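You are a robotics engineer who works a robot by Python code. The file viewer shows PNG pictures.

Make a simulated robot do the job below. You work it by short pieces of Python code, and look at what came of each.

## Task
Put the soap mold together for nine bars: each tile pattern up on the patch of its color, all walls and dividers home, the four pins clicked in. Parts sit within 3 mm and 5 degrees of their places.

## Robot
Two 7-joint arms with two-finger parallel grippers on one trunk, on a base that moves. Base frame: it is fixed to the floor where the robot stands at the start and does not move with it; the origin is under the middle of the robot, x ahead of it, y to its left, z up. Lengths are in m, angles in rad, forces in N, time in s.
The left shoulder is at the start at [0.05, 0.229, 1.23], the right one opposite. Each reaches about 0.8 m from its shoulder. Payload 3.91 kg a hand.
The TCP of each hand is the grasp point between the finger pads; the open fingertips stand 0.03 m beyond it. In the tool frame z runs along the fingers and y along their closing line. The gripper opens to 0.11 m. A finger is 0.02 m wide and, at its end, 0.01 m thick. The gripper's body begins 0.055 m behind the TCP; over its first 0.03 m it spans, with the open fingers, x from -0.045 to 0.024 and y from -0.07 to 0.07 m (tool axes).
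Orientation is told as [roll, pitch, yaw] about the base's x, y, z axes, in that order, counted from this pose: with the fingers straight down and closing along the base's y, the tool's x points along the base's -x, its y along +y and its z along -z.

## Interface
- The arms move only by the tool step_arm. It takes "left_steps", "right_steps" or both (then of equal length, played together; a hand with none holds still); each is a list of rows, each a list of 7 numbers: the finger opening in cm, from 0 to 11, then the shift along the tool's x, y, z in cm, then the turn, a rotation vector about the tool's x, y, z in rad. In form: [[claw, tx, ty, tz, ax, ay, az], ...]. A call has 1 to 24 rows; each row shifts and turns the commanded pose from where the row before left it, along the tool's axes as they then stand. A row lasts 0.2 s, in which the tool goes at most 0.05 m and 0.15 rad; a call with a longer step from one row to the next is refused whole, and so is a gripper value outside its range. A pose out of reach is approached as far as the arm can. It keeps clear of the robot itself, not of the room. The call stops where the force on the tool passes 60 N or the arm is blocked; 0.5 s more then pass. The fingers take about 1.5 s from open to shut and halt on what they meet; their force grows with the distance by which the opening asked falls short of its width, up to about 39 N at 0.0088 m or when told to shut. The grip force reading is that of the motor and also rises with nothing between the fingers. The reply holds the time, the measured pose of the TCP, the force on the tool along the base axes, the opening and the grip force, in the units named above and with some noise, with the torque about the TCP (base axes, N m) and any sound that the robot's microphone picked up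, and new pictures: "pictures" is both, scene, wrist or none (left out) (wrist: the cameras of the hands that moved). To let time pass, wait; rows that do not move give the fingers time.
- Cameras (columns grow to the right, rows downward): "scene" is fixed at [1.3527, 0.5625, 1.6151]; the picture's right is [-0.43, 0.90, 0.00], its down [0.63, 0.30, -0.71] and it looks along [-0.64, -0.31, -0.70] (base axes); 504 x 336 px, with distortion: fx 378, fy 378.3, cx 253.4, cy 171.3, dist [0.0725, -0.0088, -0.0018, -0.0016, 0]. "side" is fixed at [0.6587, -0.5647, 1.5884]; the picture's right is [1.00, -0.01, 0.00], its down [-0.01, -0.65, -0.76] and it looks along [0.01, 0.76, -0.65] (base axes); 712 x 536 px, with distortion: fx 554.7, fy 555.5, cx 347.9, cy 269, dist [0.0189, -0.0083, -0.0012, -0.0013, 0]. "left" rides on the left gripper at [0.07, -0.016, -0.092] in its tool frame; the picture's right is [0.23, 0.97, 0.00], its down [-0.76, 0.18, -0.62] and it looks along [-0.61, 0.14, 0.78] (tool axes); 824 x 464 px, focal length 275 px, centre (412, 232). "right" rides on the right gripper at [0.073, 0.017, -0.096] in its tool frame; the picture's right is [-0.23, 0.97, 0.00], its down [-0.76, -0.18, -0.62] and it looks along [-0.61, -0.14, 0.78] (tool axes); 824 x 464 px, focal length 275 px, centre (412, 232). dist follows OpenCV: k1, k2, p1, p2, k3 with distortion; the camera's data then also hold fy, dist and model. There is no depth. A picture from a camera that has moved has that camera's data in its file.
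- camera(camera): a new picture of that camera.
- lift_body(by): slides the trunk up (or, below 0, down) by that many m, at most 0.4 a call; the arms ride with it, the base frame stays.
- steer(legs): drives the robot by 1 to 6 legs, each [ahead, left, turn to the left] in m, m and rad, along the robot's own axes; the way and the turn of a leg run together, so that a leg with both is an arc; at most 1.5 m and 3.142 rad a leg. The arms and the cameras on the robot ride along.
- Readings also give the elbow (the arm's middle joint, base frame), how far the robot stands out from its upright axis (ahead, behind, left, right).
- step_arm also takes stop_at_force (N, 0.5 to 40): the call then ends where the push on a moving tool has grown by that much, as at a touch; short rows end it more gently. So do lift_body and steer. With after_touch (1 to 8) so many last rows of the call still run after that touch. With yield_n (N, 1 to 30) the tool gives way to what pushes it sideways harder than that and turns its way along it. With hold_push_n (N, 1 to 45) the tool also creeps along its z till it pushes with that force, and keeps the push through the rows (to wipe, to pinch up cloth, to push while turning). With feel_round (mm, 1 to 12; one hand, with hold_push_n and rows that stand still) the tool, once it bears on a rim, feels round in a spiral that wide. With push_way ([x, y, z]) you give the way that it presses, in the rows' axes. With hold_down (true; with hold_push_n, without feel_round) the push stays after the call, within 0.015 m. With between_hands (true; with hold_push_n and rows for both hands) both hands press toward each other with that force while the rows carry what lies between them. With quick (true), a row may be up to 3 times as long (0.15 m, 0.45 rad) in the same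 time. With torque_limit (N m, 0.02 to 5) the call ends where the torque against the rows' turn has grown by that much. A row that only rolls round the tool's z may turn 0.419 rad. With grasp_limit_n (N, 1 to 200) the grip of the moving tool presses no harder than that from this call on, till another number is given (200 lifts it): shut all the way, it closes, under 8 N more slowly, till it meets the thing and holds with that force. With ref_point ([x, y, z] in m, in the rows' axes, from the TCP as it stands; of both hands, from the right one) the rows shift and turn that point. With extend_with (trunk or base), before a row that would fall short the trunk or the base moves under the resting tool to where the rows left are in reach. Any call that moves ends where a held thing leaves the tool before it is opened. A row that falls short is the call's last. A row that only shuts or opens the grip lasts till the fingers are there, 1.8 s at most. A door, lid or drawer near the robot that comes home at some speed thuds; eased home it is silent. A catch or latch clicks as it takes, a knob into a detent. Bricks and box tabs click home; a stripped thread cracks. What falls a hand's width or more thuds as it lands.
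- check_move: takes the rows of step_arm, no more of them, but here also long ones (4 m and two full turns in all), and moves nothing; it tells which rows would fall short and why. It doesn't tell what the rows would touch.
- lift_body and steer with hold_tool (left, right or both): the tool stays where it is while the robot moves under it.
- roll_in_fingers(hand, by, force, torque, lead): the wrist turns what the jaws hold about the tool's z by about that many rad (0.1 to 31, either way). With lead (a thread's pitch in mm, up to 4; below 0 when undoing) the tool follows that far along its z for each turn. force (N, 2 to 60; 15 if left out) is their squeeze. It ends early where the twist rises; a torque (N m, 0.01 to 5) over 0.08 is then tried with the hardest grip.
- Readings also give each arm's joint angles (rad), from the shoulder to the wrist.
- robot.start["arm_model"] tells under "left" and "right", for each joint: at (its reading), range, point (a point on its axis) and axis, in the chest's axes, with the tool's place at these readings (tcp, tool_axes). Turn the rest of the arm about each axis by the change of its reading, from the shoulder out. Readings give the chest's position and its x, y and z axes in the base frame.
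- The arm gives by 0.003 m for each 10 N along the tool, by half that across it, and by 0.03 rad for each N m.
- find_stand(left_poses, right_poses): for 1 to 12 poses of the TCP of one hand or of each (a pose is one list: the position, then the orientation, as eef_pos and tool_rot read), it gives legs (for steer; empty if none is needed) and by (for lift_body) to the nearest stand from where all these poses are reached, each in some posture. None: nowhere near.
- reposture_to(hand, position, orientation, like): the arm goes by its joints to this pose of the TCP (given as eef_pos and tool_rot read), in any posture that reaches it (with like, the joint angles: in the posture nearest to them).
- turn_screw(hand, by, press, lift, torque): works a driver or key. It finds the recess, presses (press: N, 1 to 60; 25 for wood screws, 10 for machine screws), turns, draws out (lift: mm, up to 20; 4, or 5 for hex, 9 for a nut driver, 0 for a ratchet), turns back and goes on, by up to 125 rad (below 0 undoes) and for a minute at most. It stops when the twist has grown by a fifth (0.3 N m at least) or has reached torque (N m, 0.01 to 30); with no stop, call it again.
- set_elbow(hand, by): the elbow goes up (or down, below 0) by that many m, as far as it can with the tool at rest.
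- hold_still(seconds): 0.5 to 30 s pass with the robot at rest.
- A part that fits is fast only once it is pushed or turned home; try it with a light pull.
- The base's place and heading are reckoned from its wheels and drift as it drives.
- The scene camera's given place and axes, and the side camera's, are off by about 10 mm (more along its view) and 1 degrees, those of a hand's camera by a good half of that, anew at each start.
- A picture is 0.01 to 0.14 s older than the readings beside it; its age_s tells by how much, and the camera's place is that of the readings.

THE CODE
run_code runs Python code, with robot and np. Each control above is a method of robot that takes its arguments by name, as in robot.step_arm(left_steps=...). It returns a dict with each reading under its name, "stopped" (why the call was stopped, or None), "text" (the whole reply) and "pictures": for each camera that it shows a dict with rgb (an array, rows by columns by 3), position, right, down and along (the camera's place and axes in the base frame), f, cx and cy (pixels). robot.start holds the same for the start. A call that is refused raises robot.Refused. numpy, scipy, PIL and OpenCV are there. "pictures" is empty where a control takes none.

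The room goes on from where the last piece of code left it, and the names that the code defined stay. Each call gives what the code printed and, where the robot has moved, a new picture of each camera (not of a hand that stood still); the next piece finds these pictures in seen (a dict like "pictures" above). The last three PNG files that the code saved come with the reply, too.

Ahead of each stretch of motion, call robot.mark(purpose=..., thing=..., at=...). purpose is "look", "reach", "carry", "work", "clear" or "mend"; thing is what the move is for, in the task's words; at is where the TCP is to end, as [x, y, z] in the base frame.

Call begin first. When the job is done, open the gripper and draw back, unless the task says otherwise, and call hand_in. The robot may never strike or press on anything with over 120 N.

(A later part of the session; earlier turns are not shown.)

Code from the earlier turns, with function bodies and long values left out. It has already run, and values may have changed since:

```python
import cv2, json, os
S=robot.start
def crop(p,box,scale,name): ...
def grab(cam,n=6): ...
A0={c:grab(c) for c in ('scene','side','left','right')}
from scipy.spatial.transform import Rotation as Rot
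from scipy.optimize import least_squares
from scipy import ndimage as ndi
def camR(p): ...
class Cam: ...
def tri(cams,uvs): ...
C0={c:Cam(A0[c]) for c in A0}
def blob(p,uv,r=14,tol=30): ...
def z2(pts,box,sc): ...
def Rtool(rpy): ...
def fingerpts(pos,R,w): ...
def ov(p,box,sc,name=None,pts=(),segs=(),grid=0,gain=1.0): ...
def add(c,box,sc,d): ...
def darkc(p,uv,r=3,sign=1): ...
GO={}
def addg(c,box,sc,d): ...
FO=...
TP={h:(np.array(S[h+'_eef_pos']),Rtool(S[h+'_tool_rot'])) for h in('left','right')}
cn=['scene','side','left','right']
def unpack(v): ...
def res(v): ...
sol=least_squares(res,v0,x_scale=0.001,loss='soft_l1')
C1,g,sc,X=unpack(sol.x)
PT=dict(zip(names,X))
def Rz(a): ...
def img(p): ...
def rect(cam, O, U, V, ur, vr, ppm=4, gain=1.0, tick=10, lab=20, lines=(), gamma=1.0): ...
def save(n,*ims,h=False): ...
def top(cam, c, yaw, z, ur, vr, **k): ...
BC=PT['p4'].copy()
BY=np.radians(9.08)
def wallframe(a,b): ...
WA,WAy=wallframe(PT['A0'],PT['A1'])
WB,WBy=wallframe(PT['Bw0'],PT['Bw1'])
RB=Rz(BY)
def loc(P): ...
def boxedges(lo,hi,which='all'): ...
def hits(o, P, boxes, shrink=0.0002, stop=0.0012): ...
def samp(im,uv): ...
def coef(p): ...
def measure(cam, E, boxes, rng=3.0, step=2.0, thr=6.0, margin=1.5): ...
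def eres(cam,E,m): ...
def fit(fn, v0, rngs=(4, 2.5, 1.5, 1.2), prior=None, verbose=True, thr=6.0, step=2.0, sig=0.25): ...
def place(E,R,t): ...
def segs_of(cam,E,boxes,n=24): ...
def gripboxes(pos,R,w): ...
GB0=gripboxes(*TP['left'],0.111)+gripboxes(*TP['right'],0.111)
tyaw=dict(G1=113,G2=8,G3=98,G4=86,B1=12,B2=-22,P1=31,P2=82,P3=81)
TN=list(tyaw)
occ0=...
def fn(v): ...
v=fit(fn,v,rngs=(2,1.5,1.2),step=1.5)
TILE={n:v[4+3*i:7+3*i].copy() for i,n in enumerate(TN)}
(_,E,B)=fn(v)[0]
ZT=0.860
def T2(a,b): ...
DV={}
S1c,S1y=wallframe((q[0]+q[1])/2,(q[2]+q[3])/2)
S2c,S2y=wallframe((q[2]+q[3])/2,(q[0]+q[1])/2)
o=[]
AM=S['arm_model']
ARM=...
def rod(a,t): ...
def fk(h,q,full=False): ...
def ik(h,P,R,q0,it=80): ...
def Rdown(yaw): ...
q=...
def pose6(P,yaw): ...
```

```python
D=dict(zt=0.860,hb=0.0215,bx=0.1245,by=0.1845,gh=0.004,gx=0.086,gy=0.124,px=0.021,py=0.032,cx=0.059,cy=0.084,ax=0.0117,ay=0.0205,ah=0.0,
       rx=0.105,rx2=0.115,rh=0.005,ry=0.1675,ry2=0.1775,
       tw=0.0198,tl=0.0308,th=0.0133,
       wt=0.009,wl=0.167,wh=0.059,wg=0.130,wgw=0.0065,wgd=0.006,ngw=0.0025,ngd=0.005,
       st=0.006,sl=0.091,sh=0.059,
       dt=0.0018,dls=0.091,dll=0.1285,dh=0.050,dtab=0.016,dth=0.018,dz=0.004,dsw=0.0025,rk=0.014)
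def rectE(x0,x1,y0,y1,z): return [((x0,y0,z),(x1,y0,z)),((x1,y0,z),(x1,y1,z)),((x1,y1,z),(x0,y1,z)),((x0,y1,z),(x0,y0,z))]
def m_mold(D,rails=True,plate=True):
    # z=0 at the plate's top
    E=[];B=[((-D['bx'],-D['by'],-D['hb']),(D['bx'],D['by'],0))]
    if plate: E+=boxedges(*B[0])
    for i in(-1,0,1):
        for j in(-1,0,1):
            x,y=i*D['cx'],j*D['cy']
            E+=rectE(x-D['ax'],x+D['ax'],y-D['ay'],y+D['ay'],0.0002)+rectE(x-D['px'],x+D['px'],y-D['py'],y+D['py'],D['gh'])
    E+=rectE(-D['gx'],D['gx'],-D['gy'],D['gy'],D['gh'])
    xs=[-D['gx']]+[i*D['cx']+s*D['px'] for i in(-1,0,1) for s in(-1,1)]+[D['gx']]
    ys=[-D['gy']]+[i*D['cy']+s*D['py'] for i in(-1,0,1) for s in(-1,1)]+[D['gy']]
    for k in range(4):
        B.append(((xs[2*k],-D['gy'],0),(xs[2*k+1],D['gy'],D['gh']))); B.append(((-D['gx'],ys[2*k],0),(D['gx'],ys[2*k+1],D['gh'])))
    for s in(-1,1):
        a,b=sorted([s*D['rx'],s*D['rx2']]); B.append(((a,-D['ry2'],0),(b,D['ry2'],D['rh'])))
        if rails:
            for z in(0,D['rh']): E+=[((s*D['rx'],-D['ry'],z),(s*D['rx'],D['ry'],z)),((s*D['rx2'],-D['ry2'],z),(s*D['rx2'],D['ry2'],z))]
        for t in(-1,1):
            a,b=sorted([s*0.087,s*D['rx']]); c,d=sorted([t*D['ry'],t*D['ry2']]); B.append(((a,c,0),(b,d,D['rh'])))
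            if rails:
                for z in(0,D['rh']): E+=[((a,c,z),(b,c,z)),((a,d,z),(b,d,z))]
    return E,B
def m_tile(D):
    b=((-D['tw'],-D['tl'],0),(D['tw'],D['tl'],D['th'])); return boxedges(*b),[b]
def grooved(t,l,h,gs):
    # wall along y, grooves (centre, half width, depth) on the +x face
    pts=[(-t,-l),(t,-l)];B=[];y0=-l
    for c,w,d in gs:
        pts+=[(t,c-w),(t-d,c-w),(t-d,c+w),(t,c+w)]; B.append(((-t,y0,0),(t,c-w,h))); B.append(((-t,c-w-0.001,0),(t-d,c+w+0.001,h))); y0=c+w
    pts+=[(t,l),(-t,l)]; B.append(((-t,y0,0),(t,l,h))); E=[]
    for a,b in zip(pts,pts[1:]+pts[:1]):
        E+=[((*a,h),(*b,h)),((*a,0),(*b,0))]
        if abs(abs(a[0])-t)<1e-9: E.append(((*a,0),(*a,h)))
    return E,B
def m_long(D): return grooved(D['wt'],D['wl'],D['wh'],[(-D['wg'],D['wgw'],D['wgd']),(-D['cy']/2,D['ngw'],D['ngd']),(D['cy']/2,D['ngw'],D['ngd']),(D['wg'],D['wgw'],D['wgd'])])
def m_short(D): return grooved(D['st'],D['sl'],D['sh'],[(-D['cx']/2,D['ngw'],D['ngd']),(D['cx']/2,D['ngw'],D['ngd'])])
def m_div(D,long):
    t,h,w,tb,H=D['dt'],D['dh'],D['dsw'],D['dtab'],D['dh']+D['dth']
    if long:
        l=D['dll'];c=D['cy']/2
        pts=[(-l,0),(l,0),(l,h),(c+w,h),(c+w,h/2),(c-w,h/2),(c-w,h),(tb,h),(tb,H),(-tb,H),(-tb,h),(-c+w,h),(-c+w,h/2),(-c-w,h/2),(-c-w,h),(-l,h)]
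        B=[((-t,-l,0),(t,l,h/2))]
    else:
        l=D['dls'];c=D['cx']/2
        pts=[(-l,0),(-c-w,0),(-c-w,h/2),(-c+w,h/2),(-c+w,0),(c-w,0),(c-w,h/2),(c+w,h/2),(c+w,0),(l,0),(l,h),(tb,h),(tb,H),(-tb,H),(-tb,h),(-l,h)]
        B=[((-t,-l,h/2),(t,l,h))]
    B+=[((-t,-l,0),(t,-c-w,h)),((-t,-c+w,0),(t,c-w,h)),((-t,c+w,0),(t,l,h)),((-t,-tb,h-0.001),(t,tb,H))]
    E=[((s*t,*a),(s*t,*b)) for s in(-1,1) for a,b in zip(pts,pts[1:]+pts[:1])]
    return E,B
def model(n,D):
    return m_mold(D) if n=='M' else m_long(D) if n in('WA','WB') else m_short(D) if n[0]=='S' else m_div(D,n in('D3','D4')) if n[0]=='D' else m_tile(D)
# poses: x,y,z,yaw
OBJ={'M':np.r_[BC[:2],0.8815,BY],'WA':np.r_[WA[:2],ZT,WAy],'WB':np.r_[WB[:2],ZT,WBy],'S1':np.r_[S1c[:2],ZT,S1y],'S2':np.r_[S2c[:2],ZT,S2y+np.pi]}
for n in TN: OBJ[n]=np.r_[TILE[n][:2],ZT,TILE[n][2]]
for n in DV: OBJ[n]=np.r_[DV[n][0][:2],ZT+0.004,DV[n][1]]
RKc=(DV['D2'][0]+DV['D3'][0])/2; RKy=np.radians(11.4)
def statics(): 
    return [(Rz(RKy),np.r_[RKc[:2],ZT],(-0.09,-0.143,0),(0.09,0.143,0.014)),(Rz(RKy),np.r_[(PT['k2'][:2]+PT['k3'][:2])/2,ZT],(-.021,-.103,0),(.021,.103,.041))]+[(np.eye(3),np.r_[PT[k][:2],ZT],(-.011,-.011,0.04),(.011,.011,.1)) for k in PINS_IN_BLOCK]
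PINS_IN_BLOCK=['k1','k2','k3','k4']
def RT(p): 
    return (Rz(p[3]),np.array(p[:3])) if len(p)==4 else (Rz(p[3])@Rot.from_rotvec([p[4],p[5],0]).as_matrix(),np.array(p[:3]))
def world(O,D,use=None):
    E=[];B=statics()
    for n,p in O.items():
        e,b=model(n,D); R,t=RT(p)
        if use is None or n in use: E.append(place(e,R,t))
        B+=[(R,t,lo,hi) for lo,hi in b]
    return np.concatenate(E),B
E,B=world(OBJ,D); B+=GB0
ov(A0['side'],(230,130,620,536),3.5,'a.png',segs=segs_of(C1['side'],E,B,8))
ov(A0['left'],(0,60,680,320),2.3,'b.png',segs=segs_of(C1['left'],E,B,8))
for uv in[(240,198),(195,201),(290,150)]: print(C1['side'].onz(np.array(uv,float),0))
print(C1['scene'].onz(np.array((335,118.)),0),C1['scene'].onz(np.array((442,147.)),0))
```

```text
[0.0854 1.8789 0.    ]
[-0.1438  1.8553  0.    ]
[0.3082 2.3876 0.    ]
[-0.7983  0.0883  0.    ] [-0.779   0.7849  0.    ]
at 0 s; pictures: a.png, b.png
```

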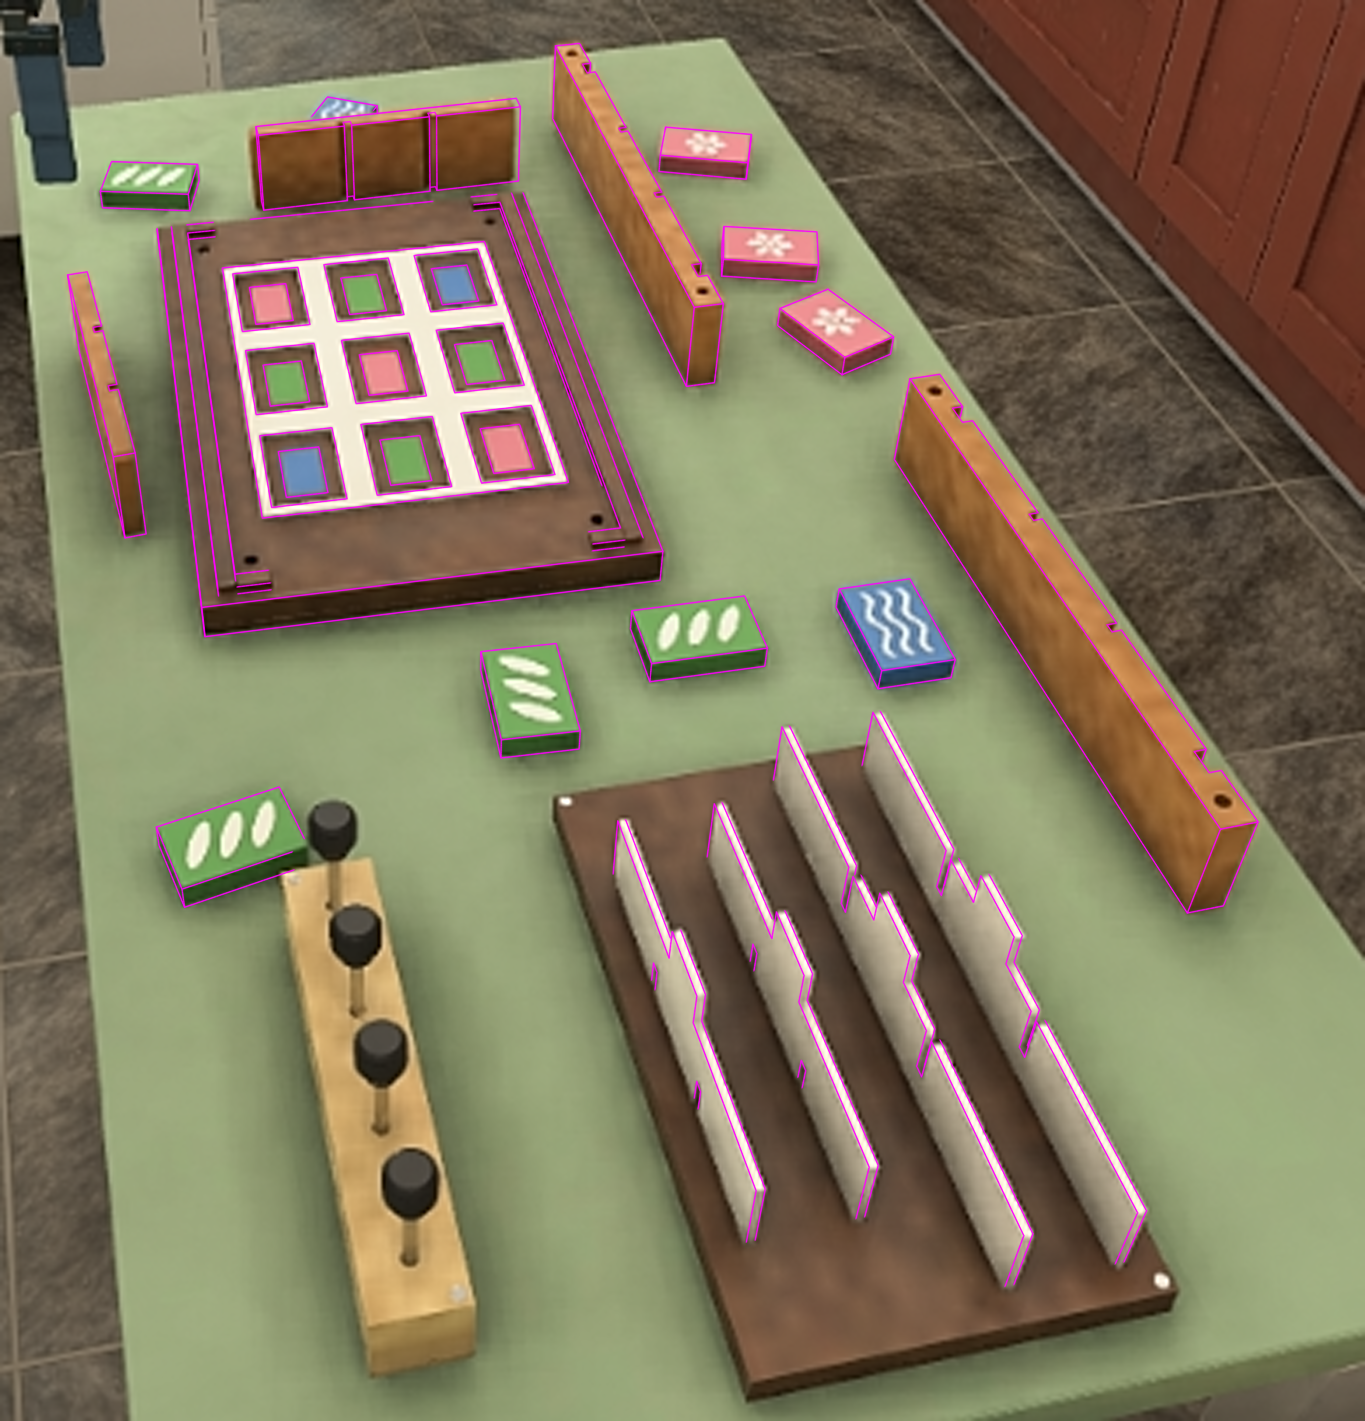

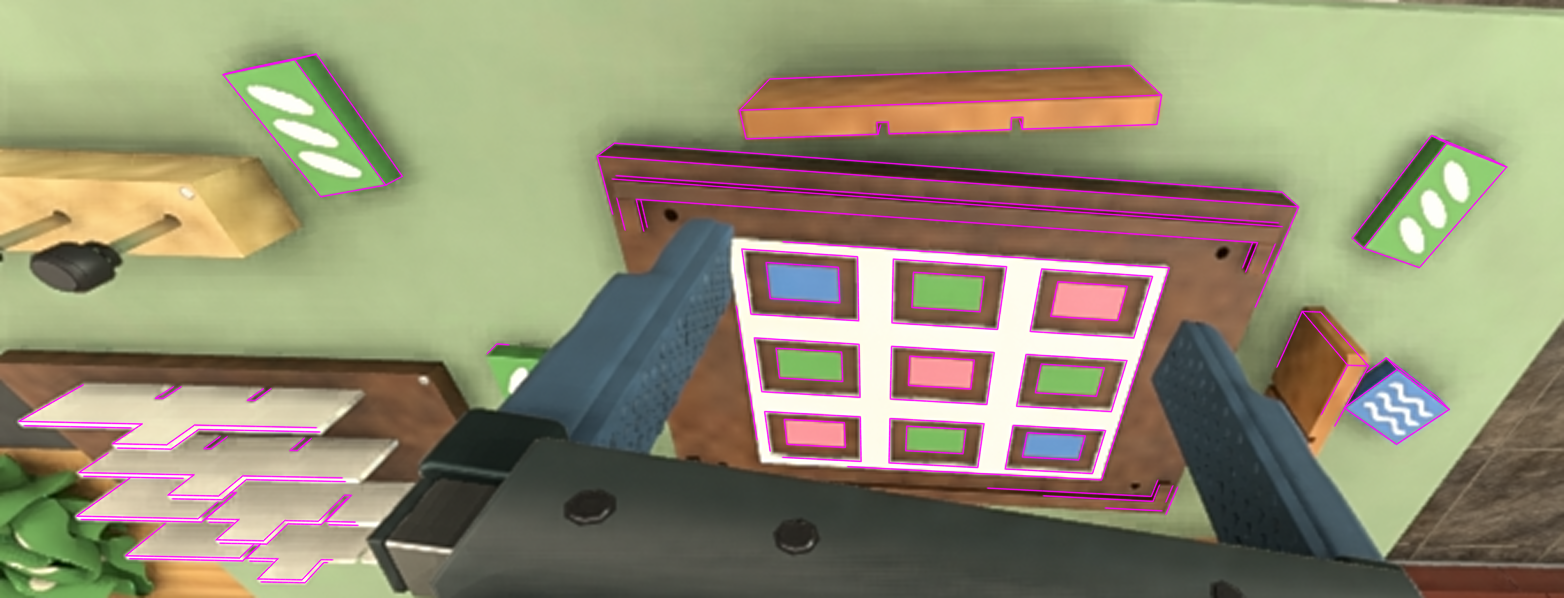

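```python
ST={}
LOG=[]
def upd(r):
    for k,v in r.items():
        if k not in('pictures','text'): ST[k]=v
    LOG.append({k:v for k,v in r.items() if k!='pictures'}); return r
upd(S)
def tcp(h): return np.array(ST[h+'_eef_pos'],float),Rtool(ST[h+'_tool_rot'])
def drive_to(x,y,th,**k):
    x0,y0,t0=ST['robot x, y, heading']; d=th-t0; v=np.array([x-x0,y-y0,0])@Rz(t0+d/2)
    if abs(d)>1e-4: v=v*(d/2)/np.sin(d/2)
    print('leg',v[:2],d)
    return upd(robot.steer(legs=[[float(v[0]),float(v[1]),float(d)]],**k))
TH=np.radians(11.2)
p=BC+RB@np.array([-0.456,-0.06,0])
robot.mark(purpose='reach',thing='green tile',at=[float(TILE['G4'][0]),float(TILE['G4'][1]),0.896])
r=drive_to(p[0],p[1],TH); print(p); print(r['text'])
A1={c:grab(c,4) for c in cn}
for c in('left','right'): print(c,A1[c]['position'],A1[c]['spread'],(A1[c]['position']-tcp(c)[0])@tcp(c)[1])
```

```text
leg [0.2136 0.2186] 0.1934768762233649
[0.1911 0.2386 0.8815]
t: 2.7
left_eef_pos: [0.5873, 0.6639, 1.1038]
left_tool_rot: [0.0, -0.001, 0.198]
left_wrist_force: [0.2, 0.1, 0.2]
left_torque: [0.01, -0.04, 0.01]
left_gripper_width: 0.11
left_grasp_force: 0.0
left_joint angles: [1.676, 1.063, -1.513, 1.656, -1.506, 1.716, -2.541]
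left_elbow: [0.3069, 0.763, 1.248]
right_eef_pos: [0.6371, 0.2646, 1.1032]
right_tool_rot: [0.0, -0.001, 0.199]
right_wrist_force: [0.6, 0.3, -0.2]
right_torque: [0.02, -0.04, 0.01]
right_gripper_width: 0.11
right_grasp_force: 0.1
right_joint angles: [1.45, 0.387, -1.22, 1.698, 1.494, -1.887, 1.278]
right_elbow: [0.5907, -0.0187, 1.2019]
trunk travel left (down, up): [-0.45, 0.053]
robot x, y, heading: [0.1901, 0.2381, 0.199]
stands out: [0.52, 0.295, 0.552, 0.394]
chest position: [0.1898, 0.2363, 1.2311]
chest axes: [[0.9804, 0.1969, 0.0006], [-0.1969, 0.9804, 0.0006], [-0.0004, -0.0008, 1.0]]
left [0.5225 0.6327 1.1943] [0. 0. 0.] [ 0.0696 -0.0178 -0.0906]
right [0.5638 0.2662 1.1987] [0. 0. 0.] [ 0.0714  0.0161 -0.0956]
at 3 s; pictures: scene, right, left, side
```

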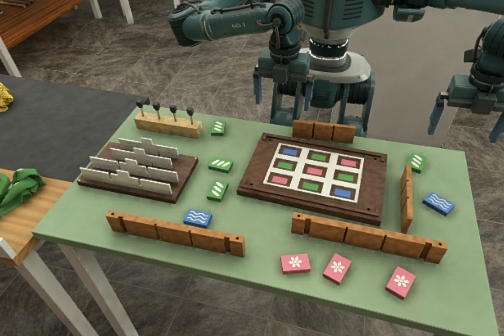

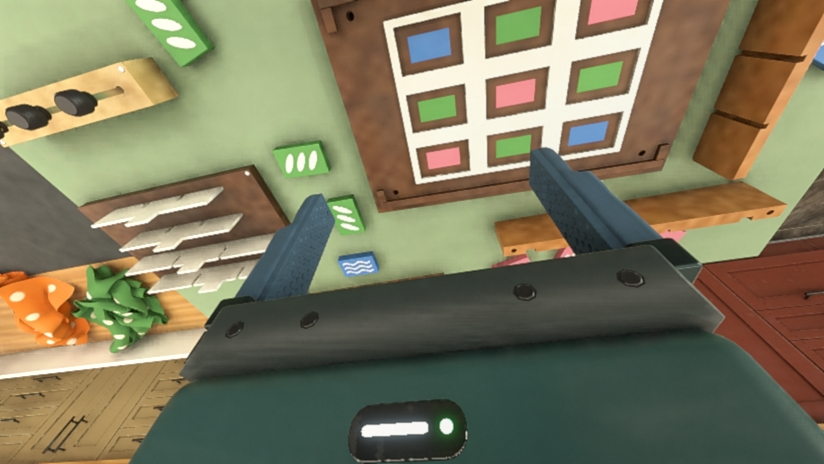

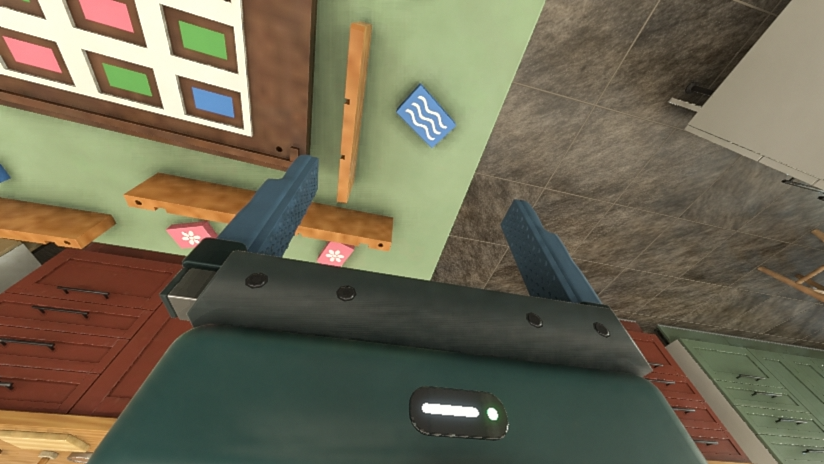

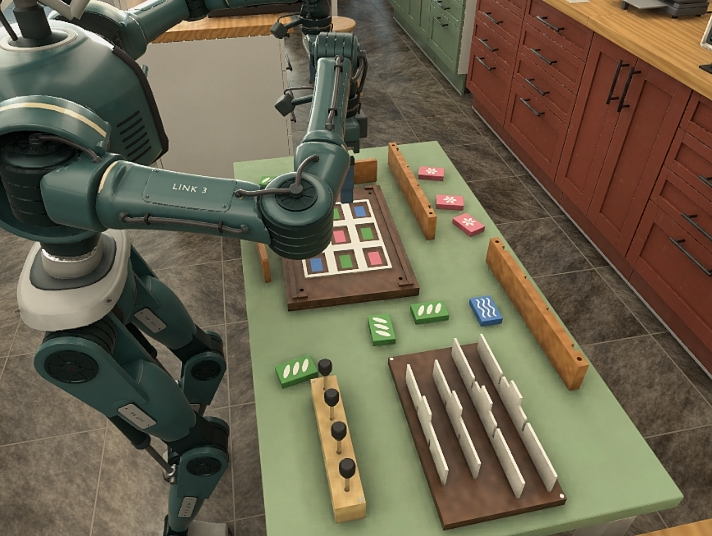

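```python
import time
def fit(fn,v0,rngs=(4,2.5,1.5,1.2),prior=None,verbose=True,thr=6.0,step=2.0,sig=0.25):
    v=np.array(v0,float)
    for rg in rngs:
        F=fn(v); M=[measure(c,E,B,rng=rg,thr=thr,step=step) for c,E,B in F]
        M=[m if m is not None and len(m['I']) else None for m in M]
        def r(x):
            o=[eres(c,np.asarray(E),m)*m['w']/sig for (c,E,B),m in zip(fn(x),M) if m is not None]
            return np.concatenate(o+[np.asarray(prior(x),float) if prior else np.zeros(0)])
        r0=r(v); ne=sum(len(m['I']) for m in M if m is not None)
        J=np.array([(r(v+1e-5*e)-r0)/1e-5 for e in np.eye(len(v))]).T
        d=np.zeros(len(v)); k=max(1.0,rg/1.2)
        for it in range(25):
            e=r0+J@d; w=np.ones(len(e)); kk=k*max(1,4-it*0.4); w[:ne]=1/(1+(e[:ne]/kk)**2)
            H=J.T@(J*w[:,None])+np.eye(len(v))*1e2; d=-np.linalg.solve(H,J.T@(w*r0))
        v=v+d
    fit.sd=np.sqrt(np.diag(np.linalg.inv(H))); fit.M=M
    fit.st=[(len(m['I']),round(float(np.median(np.abs(eres(c,np.asarray(E),m)))),2)) if m is not None else None for (c,E,B),m in zip(fn(v),M)]
    if verbose: print('  fit n,med px:',fit.st)
    return v
OFF={c:sol.x[6*i:6*i+6].copy() for i,c in enumerate(cn)}
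PIV=np.array([0.63,0.37,0])
def drift(dv): # reported frame -> world
    R=Rz(dv[2]); return R,PIV-R@PIV+np.array([dv[0],dv[1],0])
def wcam(p,off,dv=None):
    c=Cam(p).moved(off)
    if dv is not None:
        R,t=drift(dv); c=Cam(p,R@c.R,R@c.t+t)
    return c
def wpose(P,Rm,dv):
    R,t=drift(dv); return R@P+t,R@Rm
TP1={h:tcp(h) for h in('left','right')}
DR=np.zeros(3)
def fn(v):
    out=[]
    for h in('left','right'):
        out.append((wcam(A1[h],OFF[h],v),E0,B0+gripboxes(*wpose(*TP1[h],v),0.111)))
    return out
E0,B0=world(OBJ,D,use=['M']+TN)
DR=fit(fn,DR,rngs=(7,5,3,2,1.2)); print(DR)
dk=['hb','bx','by','gh','gx','gy','px','py','cx','cy','ax','ay','rx','rx2','rh','ry','ry2','tw','tl','th','wt','wl','wh','wg','wgw','wgd','ngw','ngd','st','sl','sh','dt','dls','dll','dh','dtab','dth','zt']
ON=list(OBJ)
def gripres(off):
    r=[]
    for c in('left','right'):
        cam=C0[c].moved(off[c])
        for (cc,n),uv in GO.items():
            if cc==c: r+=list((cam.proj(TP[c][0]+TP[c][1]@np.array([n[2]*g[0],n[1]*g[1],g[2]]))-uv)/1.0)
    for c,h,s_,uv in FO:
        y=s_*0.059 if c=='scene' else (-0.063 if s_<0 else 0.055)
        r+=list((C0[c].moved(off[c]).proj(TP[h][0]+TP[h][1]@np.array([0,y,g[2]]))-uv)/0.6)
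    return r
def unp(v):
    off={c:v[6*i:6*i+6] for i,c in enumerate(cn)}; dv=v[24:27]; DD=dict(D); DD.update(zip(dk,v[27:27+len(dk)])); o=27+len(dk); O={}
    for n in ON:
        x,y,a=v[o:o+3]; o+=3; O[n]=np.array([x,y,DD['zt']+(DD['hb'] if n=='M' else DD['dz'] if n[0]=='D' else 0),a])
    return off,dv,DD,O,v[o:].reshape(-1,6)
def fn(v):
    off,dv,DD,O,jit=unp(v); E,B=world(O,DD)
    out=[(wcam(A0[c],off[c]+(jit[i-2] if i>=2 else 0)),E,B+GB0) for i,c in enumerate(cn)]
    for i,h in enumerate(('left','right')): out.append((wcam(A1[h],off[h]+jit[2+i],dv),E,B+gripboxes(*wpose(*TP1[h],dv),0.111)))
    return out
def pri(v):
    off,dv,DD,O,jit=unp(v)
    return np.r_[np.concatenate([off[c]/sig_[c] for c in cn]),gripres(off),[(DD[k]-D[k])/0.002 for k in dk],(jit/[3e-4,3e-4,3e-4,7e-4,7e-4,7e-4]).ravel()]
sig_={c:np.array([.008,.008,.016,.012,.012,.012])*(1 if c in('scene','side') else 0.6) for c in cn}
v=np.r_[np.concatenate([OFF[c] for c in cn]),DR,[D[k] for k in dk],np.concatenate([OBJ[n][[0,1,3]] for n in ON]),np.zeros(24)]
t0=time.time(); v=fit(fn,v,rngs=(2.5,1.8,1.2),prior=pri,step=2.5); print(time.time()-t0)
off,dv,DD,O,jit=unp(v)
print({k:round(DD[k]*1e3,2) for k in dk}); print(dv); print(np.array([off[c] for c in cn])); print(jit)
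for n in ON: print(n,O[n][:3],np.degrees(O[n][3]).round(2),((O[n]-OBJ[n])*1e3).round(1))
```

```text
fit n,med px: [(1723, 0.3), (2296, 0.38)]
[-0.0002  0.0036  0.0003]
  fit n,med px: [(2024, 0.12), (2347, 0.13), (2544, 0.13), (1456, 0.13), (2064, 0.1), (2868, 0.11)]
11.704620838165283
{'hb': np.float64(21.2), 'bx': np.float64(125.04), 'by': np.float64(185.12), 'gh': np.float64(4.05), 'gx': np.float64(86.39), 'gy': np.float64(123.91), 'px': np.float64(20.46), 'py': np.float64(31.47), 'cx': np.float64(59.11), 'cy': np.float64(84.15), 'ax': np.float64(11.13), 'ay': np.float64(20.2), 'rx': np.float64(105.79), 'rx2': np.float64(114.78), 'rh': np.float64(5.2), 'ry': np.float64(168.39), 'ry2': np.float64(177.6), 'tw': np.float64(19.88), 'tl': np.float64(30.89), 'th': np.float64(13.01), 'wt': np.float64(9.03), 'wl': np.float64(166.89), 'wh': np.float64(59.3), 'wg': np.float64(130.09), 'wgw': np.float64(6.57), 'wgd': np.float64(6.48), 'ngw': np.float64(1.97), 'ngd': np.float64(4.93), 'st': np.float64(5.95), 'sl': np.float64(92.01), 'sh': np.float64(59.38), 'dt': np.float64(2.26), 'dls': np.float64(90.68), 'dll': np.float64(128.41), 'dh': np.float64(49.21), 'dtab': np.float64(15.61), 'dth': np.float64(18.05), 'zt': np.float64(859.8)}
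[0.     0.0042 0.0007]
[[-0.0049  0.0022 -0.0125 -0.0074 -0.0249  0.006 ]
 [-0.0058  0.0034 -0.0024  0.008  -0.0121  0.003 ]
 [-0.0017  0.0018 -0.0198 -0.0017  0.0015  0.0004]
 [-0.004   0.0035 -0.0066  0.0039 -0.0122 -0.0101]]
[[ 0.0001 -0.0004  0.0001  0.0008  0.0001  0.    ]
 [ 0.0001  0.0001  0.0002 -0.     -0.0003  0.0003]
 [-0.0003  0.0003 -0.0002 -0.0007 -0.0002 -0.0001]
 [ 0.0002  0.0001 -0.0005  0.      0.0005 -0.0003]]
M [0.6325 0.3706 0.881 ] 9.06 [ 0.6  0.7 -0.5 -0.3]
WA [0.976  0.1472 0.8598] 12.18 [ 0.8  0.4 -0.2  0.3]
WB [0.7961 0.5476 0.8598] 11.04 [ 1.   1.1 -0.2  3.6]
S1 [0.4691 0.3367 0.8598] 15.01 [ 0.2 -0.2 -0.2 -3. ]
S2 [0.6332 0.6113 0.8598] 281.2 [-1.7  0.7 -0.2  7. ]
G1 [0.5632 0.0219 0.8598] 112.71 [ 0.   0.6 -0.2 -0.4]
G2 [0.7081 0.1139 0.8598] 7.35 [ 0.6  0.6 -0.2 -5.1]
G3 [0.7987 0.1562 0.8598] 99.82 [ 0.6  0.6 -0.2  5.6]
G4 [0.4661 0.612  0.8598] 85.58 [-0.1  1.7 -0.2  5.9]
B1 [0.902  0.1588 0.8598] 10.59 [ 0.8  0.8 -0.2  2. ]
B2 [0.5962 0.6883 0.8598] -20.51 [ 0.8  2.8 -0.2  1.1]
P1 [0.9164 0.428  0.8598] 31.25 [ 0.7  0.9 -0.2 -0.5]
P2 [0.8878 0.5162 0.8598] 82.73 [ 0.6  1.1 -0.2  6.7]
P3 [0.8606 0.6466 0.8598] 78.61 [ 0.4  1.2 -0.2 -2.1]
D1 [ 0.7608 -0.0944  0.8638] 11.2 [ 0.9  0.2 -0.2 -7.6]
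D2 [ 0.805  -0.0855  0.8638] 11.21 [ 1.1 -0.2 -0.2 -6.9]
D3 [ 0.8493 -0.0767  0.8638] 11.18 [ 1.1 -0.3 -0.2 -4. ]
D4 [ 0.8935 -0.068   0.8638] 11.21 [ 1.3 -0.2 -0.2 -4. ]
at 3 s; pictures: none, as the robot has not moved
```

```python
D=DD; OBJ=O; OFF={c:off[c].copy() for c in cn}; DR=dv.copy(); ZT=D['zt']
def wtcp(h): return wpose(*tcp(h),DR)
def yaw_of(R): return np.arctan2(-R[0,1],R[1,1])
YAW={'left':yaw_of(wtcp('left')[1]),'right':yaw_of(wtcp('right')[1])}   # unwrapped
GW={'left':11.0,'right':11.0}
def cur_yaw(h):
    y=yaw_of(wtcp(h)[1]); return y+2*np.pi*np.round((YAW[h]-y)/(2*np.pi))
def route(pts,rad=0.04):
    pts=[np.array(p,float) for p in pts]; out=[pts[0]]
    rads=rad if np.ndim(rad) else [rad]*len(pts)
    for k,(a,b,c) in enumerate(zip(pts,pts[1:],pts[2:])):
        la,lc=np.linalg.norm(b-a),np.linalg.norm(c-b)
        ra=min(rads[k],la*(0.9 if k==0 else 0.5)); rc=min(rads[k]*1.5,lc*(0.9 if k==len(pts)-3 else 0.5))
        if k==len(pts)-3 and k>0: ra,rc=min(rads[k]*1.5,la*0.5),min(rads[k],lc*0.9)
        p,q=b+(a-b)/max(la,1e-9)*ra,b+(c-b)/max(lc,1e-9)*rc
        for t in np.linspace(0,1,15): out.append((1-t)**2*p+2*t*(1-t)*b+t*t*q)
    out.append(pts[-1]); out=np.array(out); s=np.r_[0,np.cumsum(np.linalg.norm(np.diff(out,axis=0),axis=1))]
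    return out,s
def ease(t,a=0.3):
    t=np.clip(t,0,1); vm=1/(1-a)
    return np.where(t<a,vm*t*t/(2*a),np.where(t>1-a,1-vm*(1-t)**2/(2*a),vm*(t-a/2)))
def plan(h,pts,yaw=None,w=None,rad=0.04,win=(0,1),wwin=(0,1),vmax=0.04,n=None,tilt=None,start=None,nmin=2):
    # world-frame path from the present pose; win: part of the path's length in which the hand turns
    P0,R0=wtcp(h) if start is None else start[:2]; y0=cur_yaw(h) if start is None else start[2]; w0=GW[h] if start is None else start[3]
    yaw=y0 if yaw is None else yaw; w=w0 if w is None else w
    pl,s=route([P0]+list(pts),rad); L=s[-1]
    T0=Rot.from_matrix(R0@Rdown(y0).T).as_rotvec(); T1=np.zeros(3) if tilt is None else np.array(tilt)
    def sample(N):
        t=np.arange(N+1)/N; u=ease(t); Ps=np.stack([np.interp(u*L,s,pl[:,k]) for k in range(3)],1)
        tt=np.linspace(0,1,400); ta,tb=[np.interp(x,ease(tt),tt) for x in win]
        f=ease((t-ta)/(tb-ta),0.2); ys=y0+(yaw-y0)*f
        Rs=[Rot.from_rotvec(T0+(T1-T0)*a).as_matrix()@Rdown(y) for a,y in zip(f,ys)]
        ws=w0+(w-w0)*np.clip((u-wwin[0])/(wwin[1]-wwin[0]),0,1)
        return Ps,Rs,ws,ys
    N=n or nmin
    while True:
        Ps,Rs,ws,ys=sample(N)
        if n or (np.linalg.norm(np.diff(Ps,axis=0),axis=1).max()<=vmax and np.abs(np.diff(ys)).max()<=0.145): break
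        N+=1
    ws=np.where(np.abs(ws-w0)<0.35,w0,ws); ws=np.where(np.abs(ws-w)<0.35,w,ws)
    rows=[[float(ws[k+1]),*map(float,100*(Ps[k+1]-Ps[k])@Rs[k]),*map(float,Rot.from_matrix(Rs[k].T@Rs[k+1]).as_rotvec())] for k in range(N)]
    return dict(h=h,rows=rows,Ps=Ps,Rs=Rs,end=(Ps[-1],Rs[-1],yaw,w))
def chain(*pls):
    return dict(h=pls[0]['h'],rows=sum([p['rows'] for p in pls],[]),Ps=np.vstack([p['Ps'] for p in pls]),Rs=sum([list(p['Rs']) for p in pls],[]),end=pls[-1]['end'])
def grip_row(pl,w):
    e=pl['end']; return dict(h=pl['h'],rows=[[float(w),0,0,0,0,0,0]],Ps=e[0][None],Rs=[e[1]],end=(e[0],e[1],e[2],w))
def check(pl):
    rows=pl['rows']
    if len(rows)>24:
        k=int(np.ceil(len(rows)/24)); new=[]
        for i in range(0,len(rows),k):
            R=np.eye(3);t=np.zeros(3)
            for r in rows[i:i+k]: t=t+R@np.array(r[1:4]); R=R@Rot.from_rotvec(r[4:7]).as_matrix()
            new.append([r[0],*map(float,t),*map(float,Rot.from_matrix(R).as_rotvec())])
        rows=new
    return robot.check_move(**{pl['h']+'_steps':rows})['text']
def brief(h,r=None):
    P,R=wtcp(h); T=Rot.from_matrix(R@Rdown(cur_yaw(h)).T).as_rotvec()
    print(f"[{h} t={ST['t']}] P={P} yaw={np.degrees(cur_yaw(h)):.2f} tilt={T[:2]} F={ST[h+'_wrist_force']} T={ST[h+'_torque']} w={ST[h+'_gripper_width']} g={ST[h+'_grasp_force']} chest z={ST['chest position'][2]}\n    q={ST[h+'_joint angles']} stopped={ST['stopped']}")
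    if r is not None:
        known=('t:','left_','right_','trunk travel','robot x','stands out','chest')
        for l in r['text'].split('\n'):
            if not l.startswith(known) or 'mean' in l: print('    >',l)
def run(*pls,**k):
    N=max(len(p['rows']) for p in pls)
    full={p['h']+'_steps':p['rows']+[[p['rows'][-1][0],0,0,0,0,0,0]]*(N-len(p['rows'])) for p in pls}
    for i in range(0,N,24):
        r=upd(robot.step_arm(**{a:b[i:i+24] for a,b in full.items()},**k))
        if r['stopped']: break
    for p in pls:
        h=p['h']; GW[h]=p['end'][3]
        if not r['stopped'] or abs(p['end'][2]-YAW[h])<1.5: YAW[h]=p['end'][2]
        brief(h,r); print('    off target mm',(wtcp(h)[0]-p['end'][0])*1e3,'deg',np.degrees(cur_yaw(h)-p['end'][2]).round(2))
    return r
def mpt(x,y,z=0): R,t=RT(OBJ['M']); return R@np.array([x,y,z])+t
def pocket(k): return mpt((k//3-1)*D['cx'],(k%3-1)*D['cy'])
UP=np.array([0,0,1.])
GZ=0.036  # TCP above a tile's underside
def mark(purpose,thing,P):
    R,t=drift(DR); robot.mark(purpose=purpose,thing=thing,at=[round(float(x),4) for x in (np.asarray(P)-t)@R])
o=OBJ['G4']; G=o[:3]+UP*GZ
p1=plan('left',[G+UP*0.11,G+UP*0.03],yaw=o[3],w=7.8,win=(0,0.85),wwin=(0,0.8))
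p2=plan('left',[G],start=p1['end']); Q=pocket(5)+UP*GZ
p3=plan('left',[G+UP*0.11,Q+UP*0.09,Q],yaw=OBJ['M'][3],start=p2['end'],win=(0.15,0.85))
print(len(p1['rows']),len(p3['rows'])); print(check(chain(p1,p2,p3)))
```

```text
15 24
every row is in reach
at 3 s; pictures: scene, side
```

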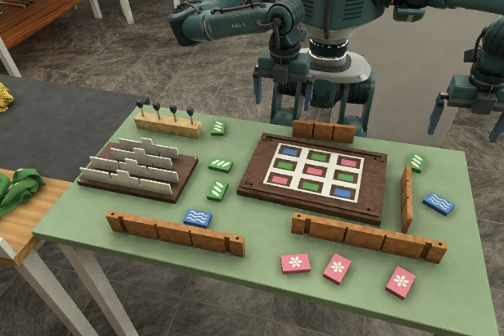

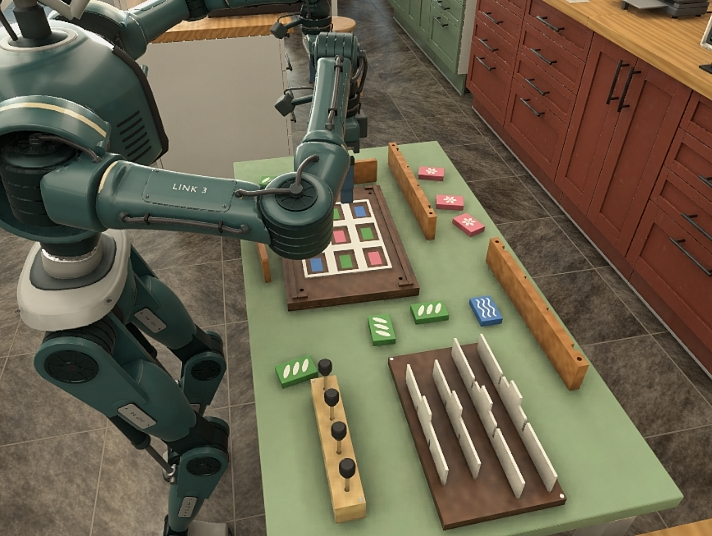

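```python
o=OBJ['G1']; GR=o[:3]+UP*GZ
q1=plan('right',[GR+UP*0.14,GR+UP*0.03],yaw=o[3]-np.pi,w=7.8,win=(0,0.75),wwin=(0,0.7))
q2=plan('right',[GR],start=q1['end']); Q=pocket(1)+UP*GZ
q3=plan('right',[GR+UP*0.11,Q+UP*0.09,Q],yaw=OBJ['M'][3],start=q2['end'],win=(0.15,0.85))
c=check(chain(q1,q2,q3)); print(len(q1['rows']),c)
if c.startswith('every'):
    o=OBJ['G4']
    p1=plan('left',[G+UP*0.11,G+UP*0.03],yaw=o[3],w=7.8,win=(0,0.85),wwin=(0,0.8),n=max(15,len(q1['rows'])))
    mark('reach','green tiles',G+UP*0.03)
    r=run(p1,q1)
    A2={c:grab(c,3) for c in('left','right')}
    for c in('left','right'): print(c,(A2[c]['position']-tcp(c)[0])@tcp(c)[1])
```

```text
18 every row is in reach
[left t=6.5] P=[0.4662 0.6108 0.9266] yaw=85.58 tilt=[-0.002   0.0002] F=[-0.2, -0.9, -1.0] T=[0.01, -0.03, 0.03] w=0.0785 g=0.1 chest z=1.228
    q=[1.321, 1.293, -1.702, 2.157, -1.84, 1.304, -0.944] stopped=None
    > left joints allow a turn about the tool's z of: [2.094, -3.84]
    > right joints allow a turn about the tool's z of: [0.524, -5.411]
    off target mm [ 0.1564 -1.1293  0.7989] deg -0.0
[right t=6.5] P=[0.5634 0.0228 0.9257] yaw=-67.34 tilt=[0.0007 0.0035] F=[0.2, -0.8, 0.1] T=[-0.02, -0.02, 0.02] w=0.078 g=0.1 chest z=1.228
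    q=[1.115, 1.293, -1.504, 2.241, 1.243, -1.36, 2.353] stopped=None
    > left joints allow a turn about the tool's z of: [2.094, -3.84]
    > right joints allow a turn about the tool's z of: [0.524, -5.411]
    off target mm [ 0.2305  0.945  -0.1011] deg -0.05
left [ 0.0685 -0.0164 -0.0916]
right [ 0.0703  0.0167 -0.0956]
at 7 s; pictures: scene, right, left, side
```

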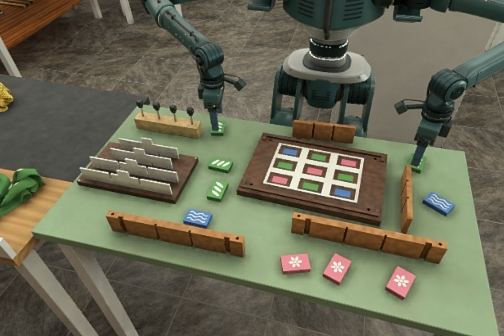

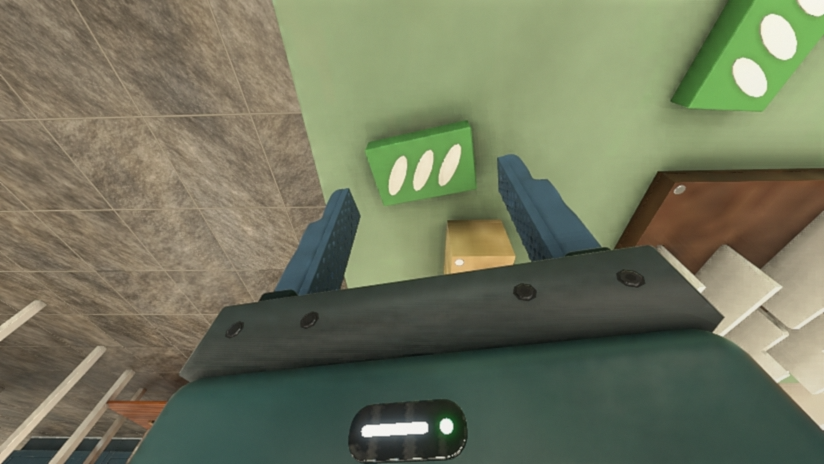

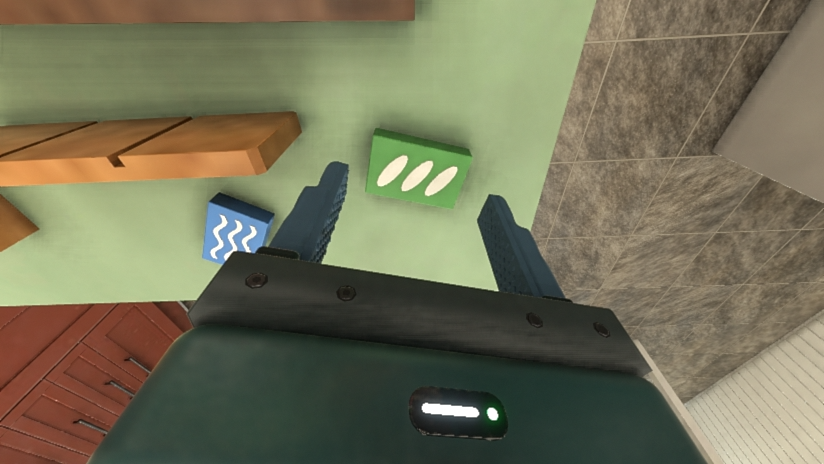

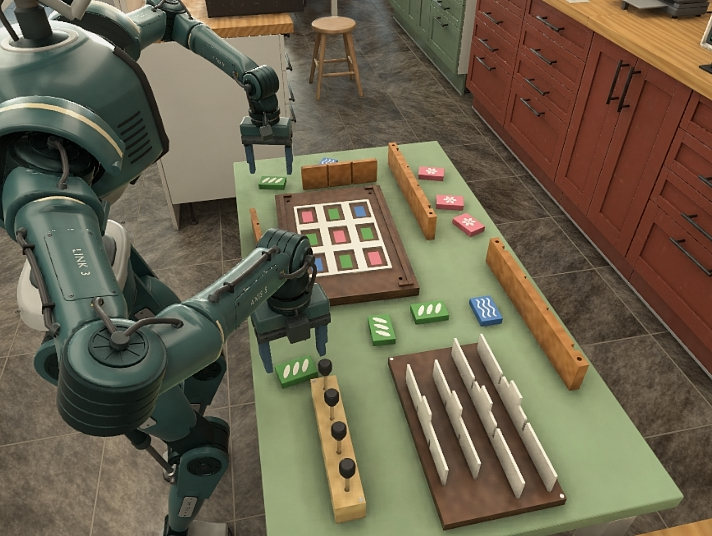

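```python
MS={'left':[], 'right':[]}   # reported camera in the reported tool frame
def logmount(h,p,T=None):
    P,R=T or tcp(h); MS[h].append(np.r_[(p['position']-P)@R,Rot.from_matrix(R.T@camR(p)).as_rotvec()])
for h in MS:
    logmount(h,A0[h],TP[h]); logmount(h,A1[h],TP1[h]); logmount(h,A2[h]); print(h); print(np.array(MS[h]))
def mount(h):
    m=np.mean(MS[h],0); R=Rot.from_rotvec(m[3:]).as_matrix()
    return R@Rot.from_rotvec(OFF[h][3:]).as_matrix(), m[:3]+R@OFF[h][:3]
def cam2tcp(h,c):
    Rm,tm=mount(h); R=c.R@Rm.T; return c.t-R@tm,R
def body_mask(h):
    m=np.zeros((464,824),np.uint8)
    poly={'left':[(236,248),(605,303),(655,368),(650,380),(712,464),(85,464),(175,330),(186,316)],'right':[(222,302),(658,243),(727,315),(722,333),(824,420),(824,464),(125,464),(178,375)]}[h]
    cv2.fillPoly(m,[np.array(poly,np.int32)],1); return cv2.dilate(m,np.ones((5,5),np.uint8))>0
BM={h:body_mask(h) for h in MS}
VIEWS=[]
def resect(h,p,use=None,extra=(),rngs=(6,4,2.5,1.5,1.2),skip=(),verbose=True,sp=(1.5e-3,3e-3)):
    p['mask']=BM[h]; c0=wcam(p,OFF[h],DR); E,B=world({n:o for n,o in OBJ.items() if n not in skip},D,use=use); w=ST[h+'_gripper_width']
    def f(v):
        c=c0.moved(v); return [(c,E,B+list(extra)+gripboxes(*cam2tcp(h,c),w))]
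    v=fit(f,np.zeros(6),rngs=rngs,prior=lambda v:v/np.repeat(sp,3),verbose=verbose,step=3)
    c=c0.moved(v); P,R=cam2tcp(h,c); Pw,Rw=wtcp(h)
    if verbose: print('  ',h,'seen-read TCP mm',((P-Pw)*1e3).round(2),'rot mrad',(Rot.from_matrix(R@Rw.T).as_rotvec()*1e3).round(1),'cam off',(v*1e3).round(1))
    return c
def show(c,name,box=(0,0,824,330),sc=1.8,O=None,extraE=None,extraB=(),h=None,gain=1.0):
    E,B=world(O or OBJ,D); B=B+list(extraB)
    if extraE is not None: E=np.concatenate([E,extraE])
    if h: B+=gripboxes(*cam2tcp(h,c),ST[h+'_gripper_width'])
    return ov(c.p,box,sc,name,segs=segs_of(c,E,B,10),gain=gain)
K={h:resect(h,A2[h]) for h in MS}
show(K['left'],'a.png',h='left'); show(K['right'],'b.png',h='right');
```

```text
left
[[ 0.0688 -0.0183 -0.0909 -0.5666 -0.4491  1.2858]
 [ 0.0696 -0.0178 -0.0906 -0.568  -0.4493  1.2874]
 [ 0.0685 -0.0164 -0.0916 -0.5688 -0.4517  1.2887]]
right
[[ 0.0722  0.0162 -0.0958 -0.4811 -0.6024  1.7212]
 [ 0.0714  0.0161 -0.0956 -0.4789 -0.6034  1.7239]
 [ 0.0703  0.0167 -0.0956 -0.4774 -0.6028  1.7251]]
  fit n,med px: [(735, 0.23)]
   left seen-read TCP mm [0.84 0.62 0.53] rot mrad [ 2.7  2.6 -1.9] cam off [-2.  -0.6 -0.1 -1.5  1.6  1.5]
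  fit n,med px: [(348, 0.17)]
   right seen-read TCP mm [ 0.04 -0.65 -0.52] rot mrad [-0.6  1.7  0.5] cam off [-0.5 -0.6  0.2 -1.5  0.5 -2.4]
at 7 s; pictures: a.png, b.png
```

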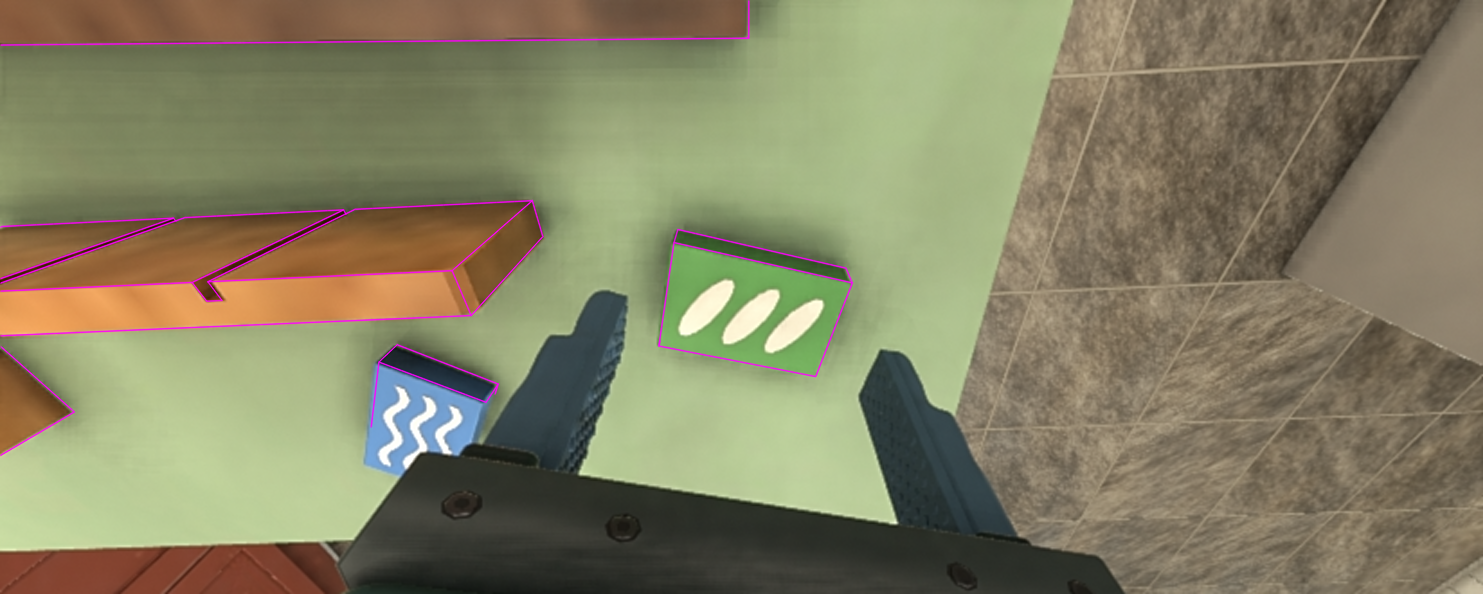

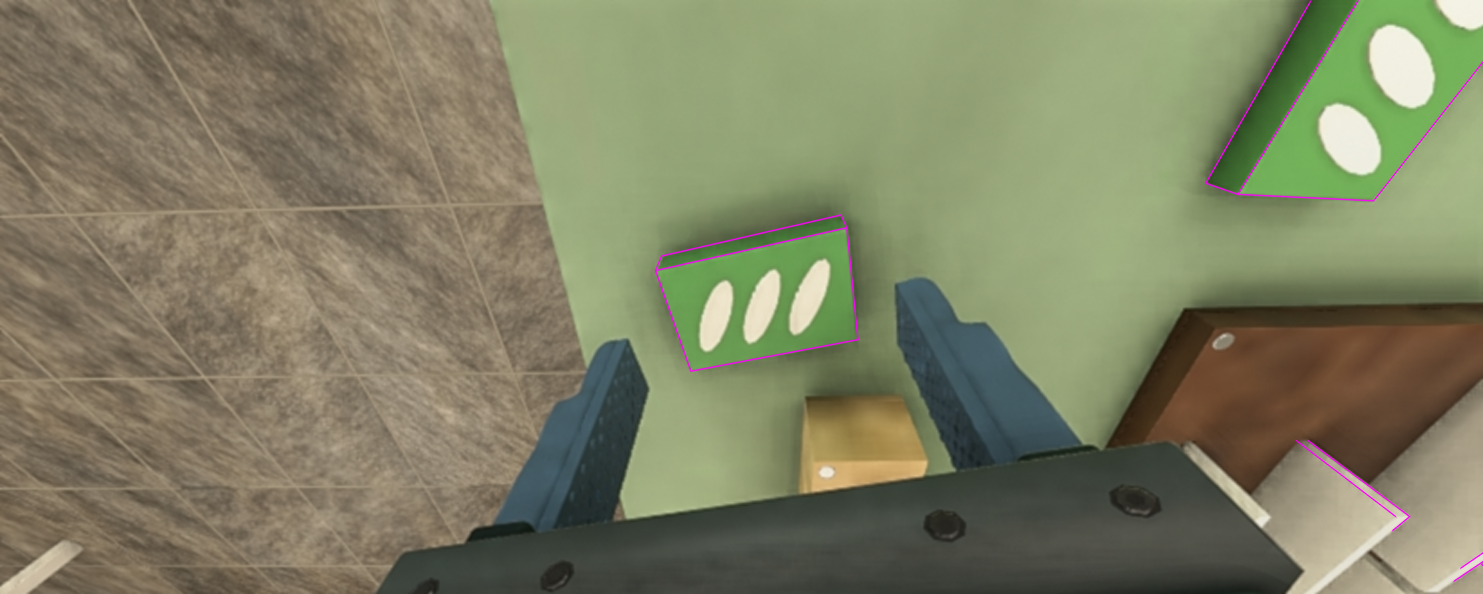

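```python
def vstart(h,c):
    P,R=cam2tcp(h,c); y=yaw_of(R); y+=2*np.pi*np.round((YAW[h]-y)/(2*np.pi)); return (P,R,y,GW[h])
pl=plan('left',[G],start=vstart('left',K['left']),yaw=OBJ['G4'][3],n=3); pl=chain(pl,grip_row(pl,5.6))
pr=plan('right',[GR],start=vstart('right',K['right']),yaw=OBJ['G1'][3]-np.pi,n=3); pr=chain(pr,grip_row(pr,5.6))
mark('reach','green tiles',G)
r=run(pl,pr)
A3={c:grab(c,3) for c in('left','right')}
for h in MS: logmount(h,A3[h])
```

```text
[left t=8.3] P=[0.4651 0.6125 0.8939] yaw=85.92 tilt=[-0.001   0.0001] F=[-0.4, 0.7, 0.5] T=[0.01, -0.02, 0.0] w=0.0611 g=23.0 chest z=1.2298
    q=[1.251, 1.262, -1.735, 2.105, -1.908, 1.225, -0.93] stopped=None
    > left joints allow a turn about the tool's z of: [2.094, -3.84]
    > right joints allow a turn about the tool's z of: [0.524, -5.411]
    off target mm [-0.9448  0.5699 -1.9011] deg 0.34
[right t=8.3] P=[0.5614 0.0238 0.8962] yaw=-67.40 tilt=[-0.004 -0.006] F=[-0.7, -0.2, 0.8] T=[-0.01, 0.0, 0.04] w=0.0608 g=19.8 chest z=1.2298
    q=[1.084, 1.26, -1.573, 2.199, 1.157, -1.29, 2.375] stopped=None
    > left joints allow a turn about the tool's z of: [2.094, -3.84]
    > right joints allow a turn about the tool's z of: [0.524, -5.411]
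    off target mm [-1.7701  1.9436  0.3989] deg -0.11
at 8 s; pictures: scene, right, left, side
```

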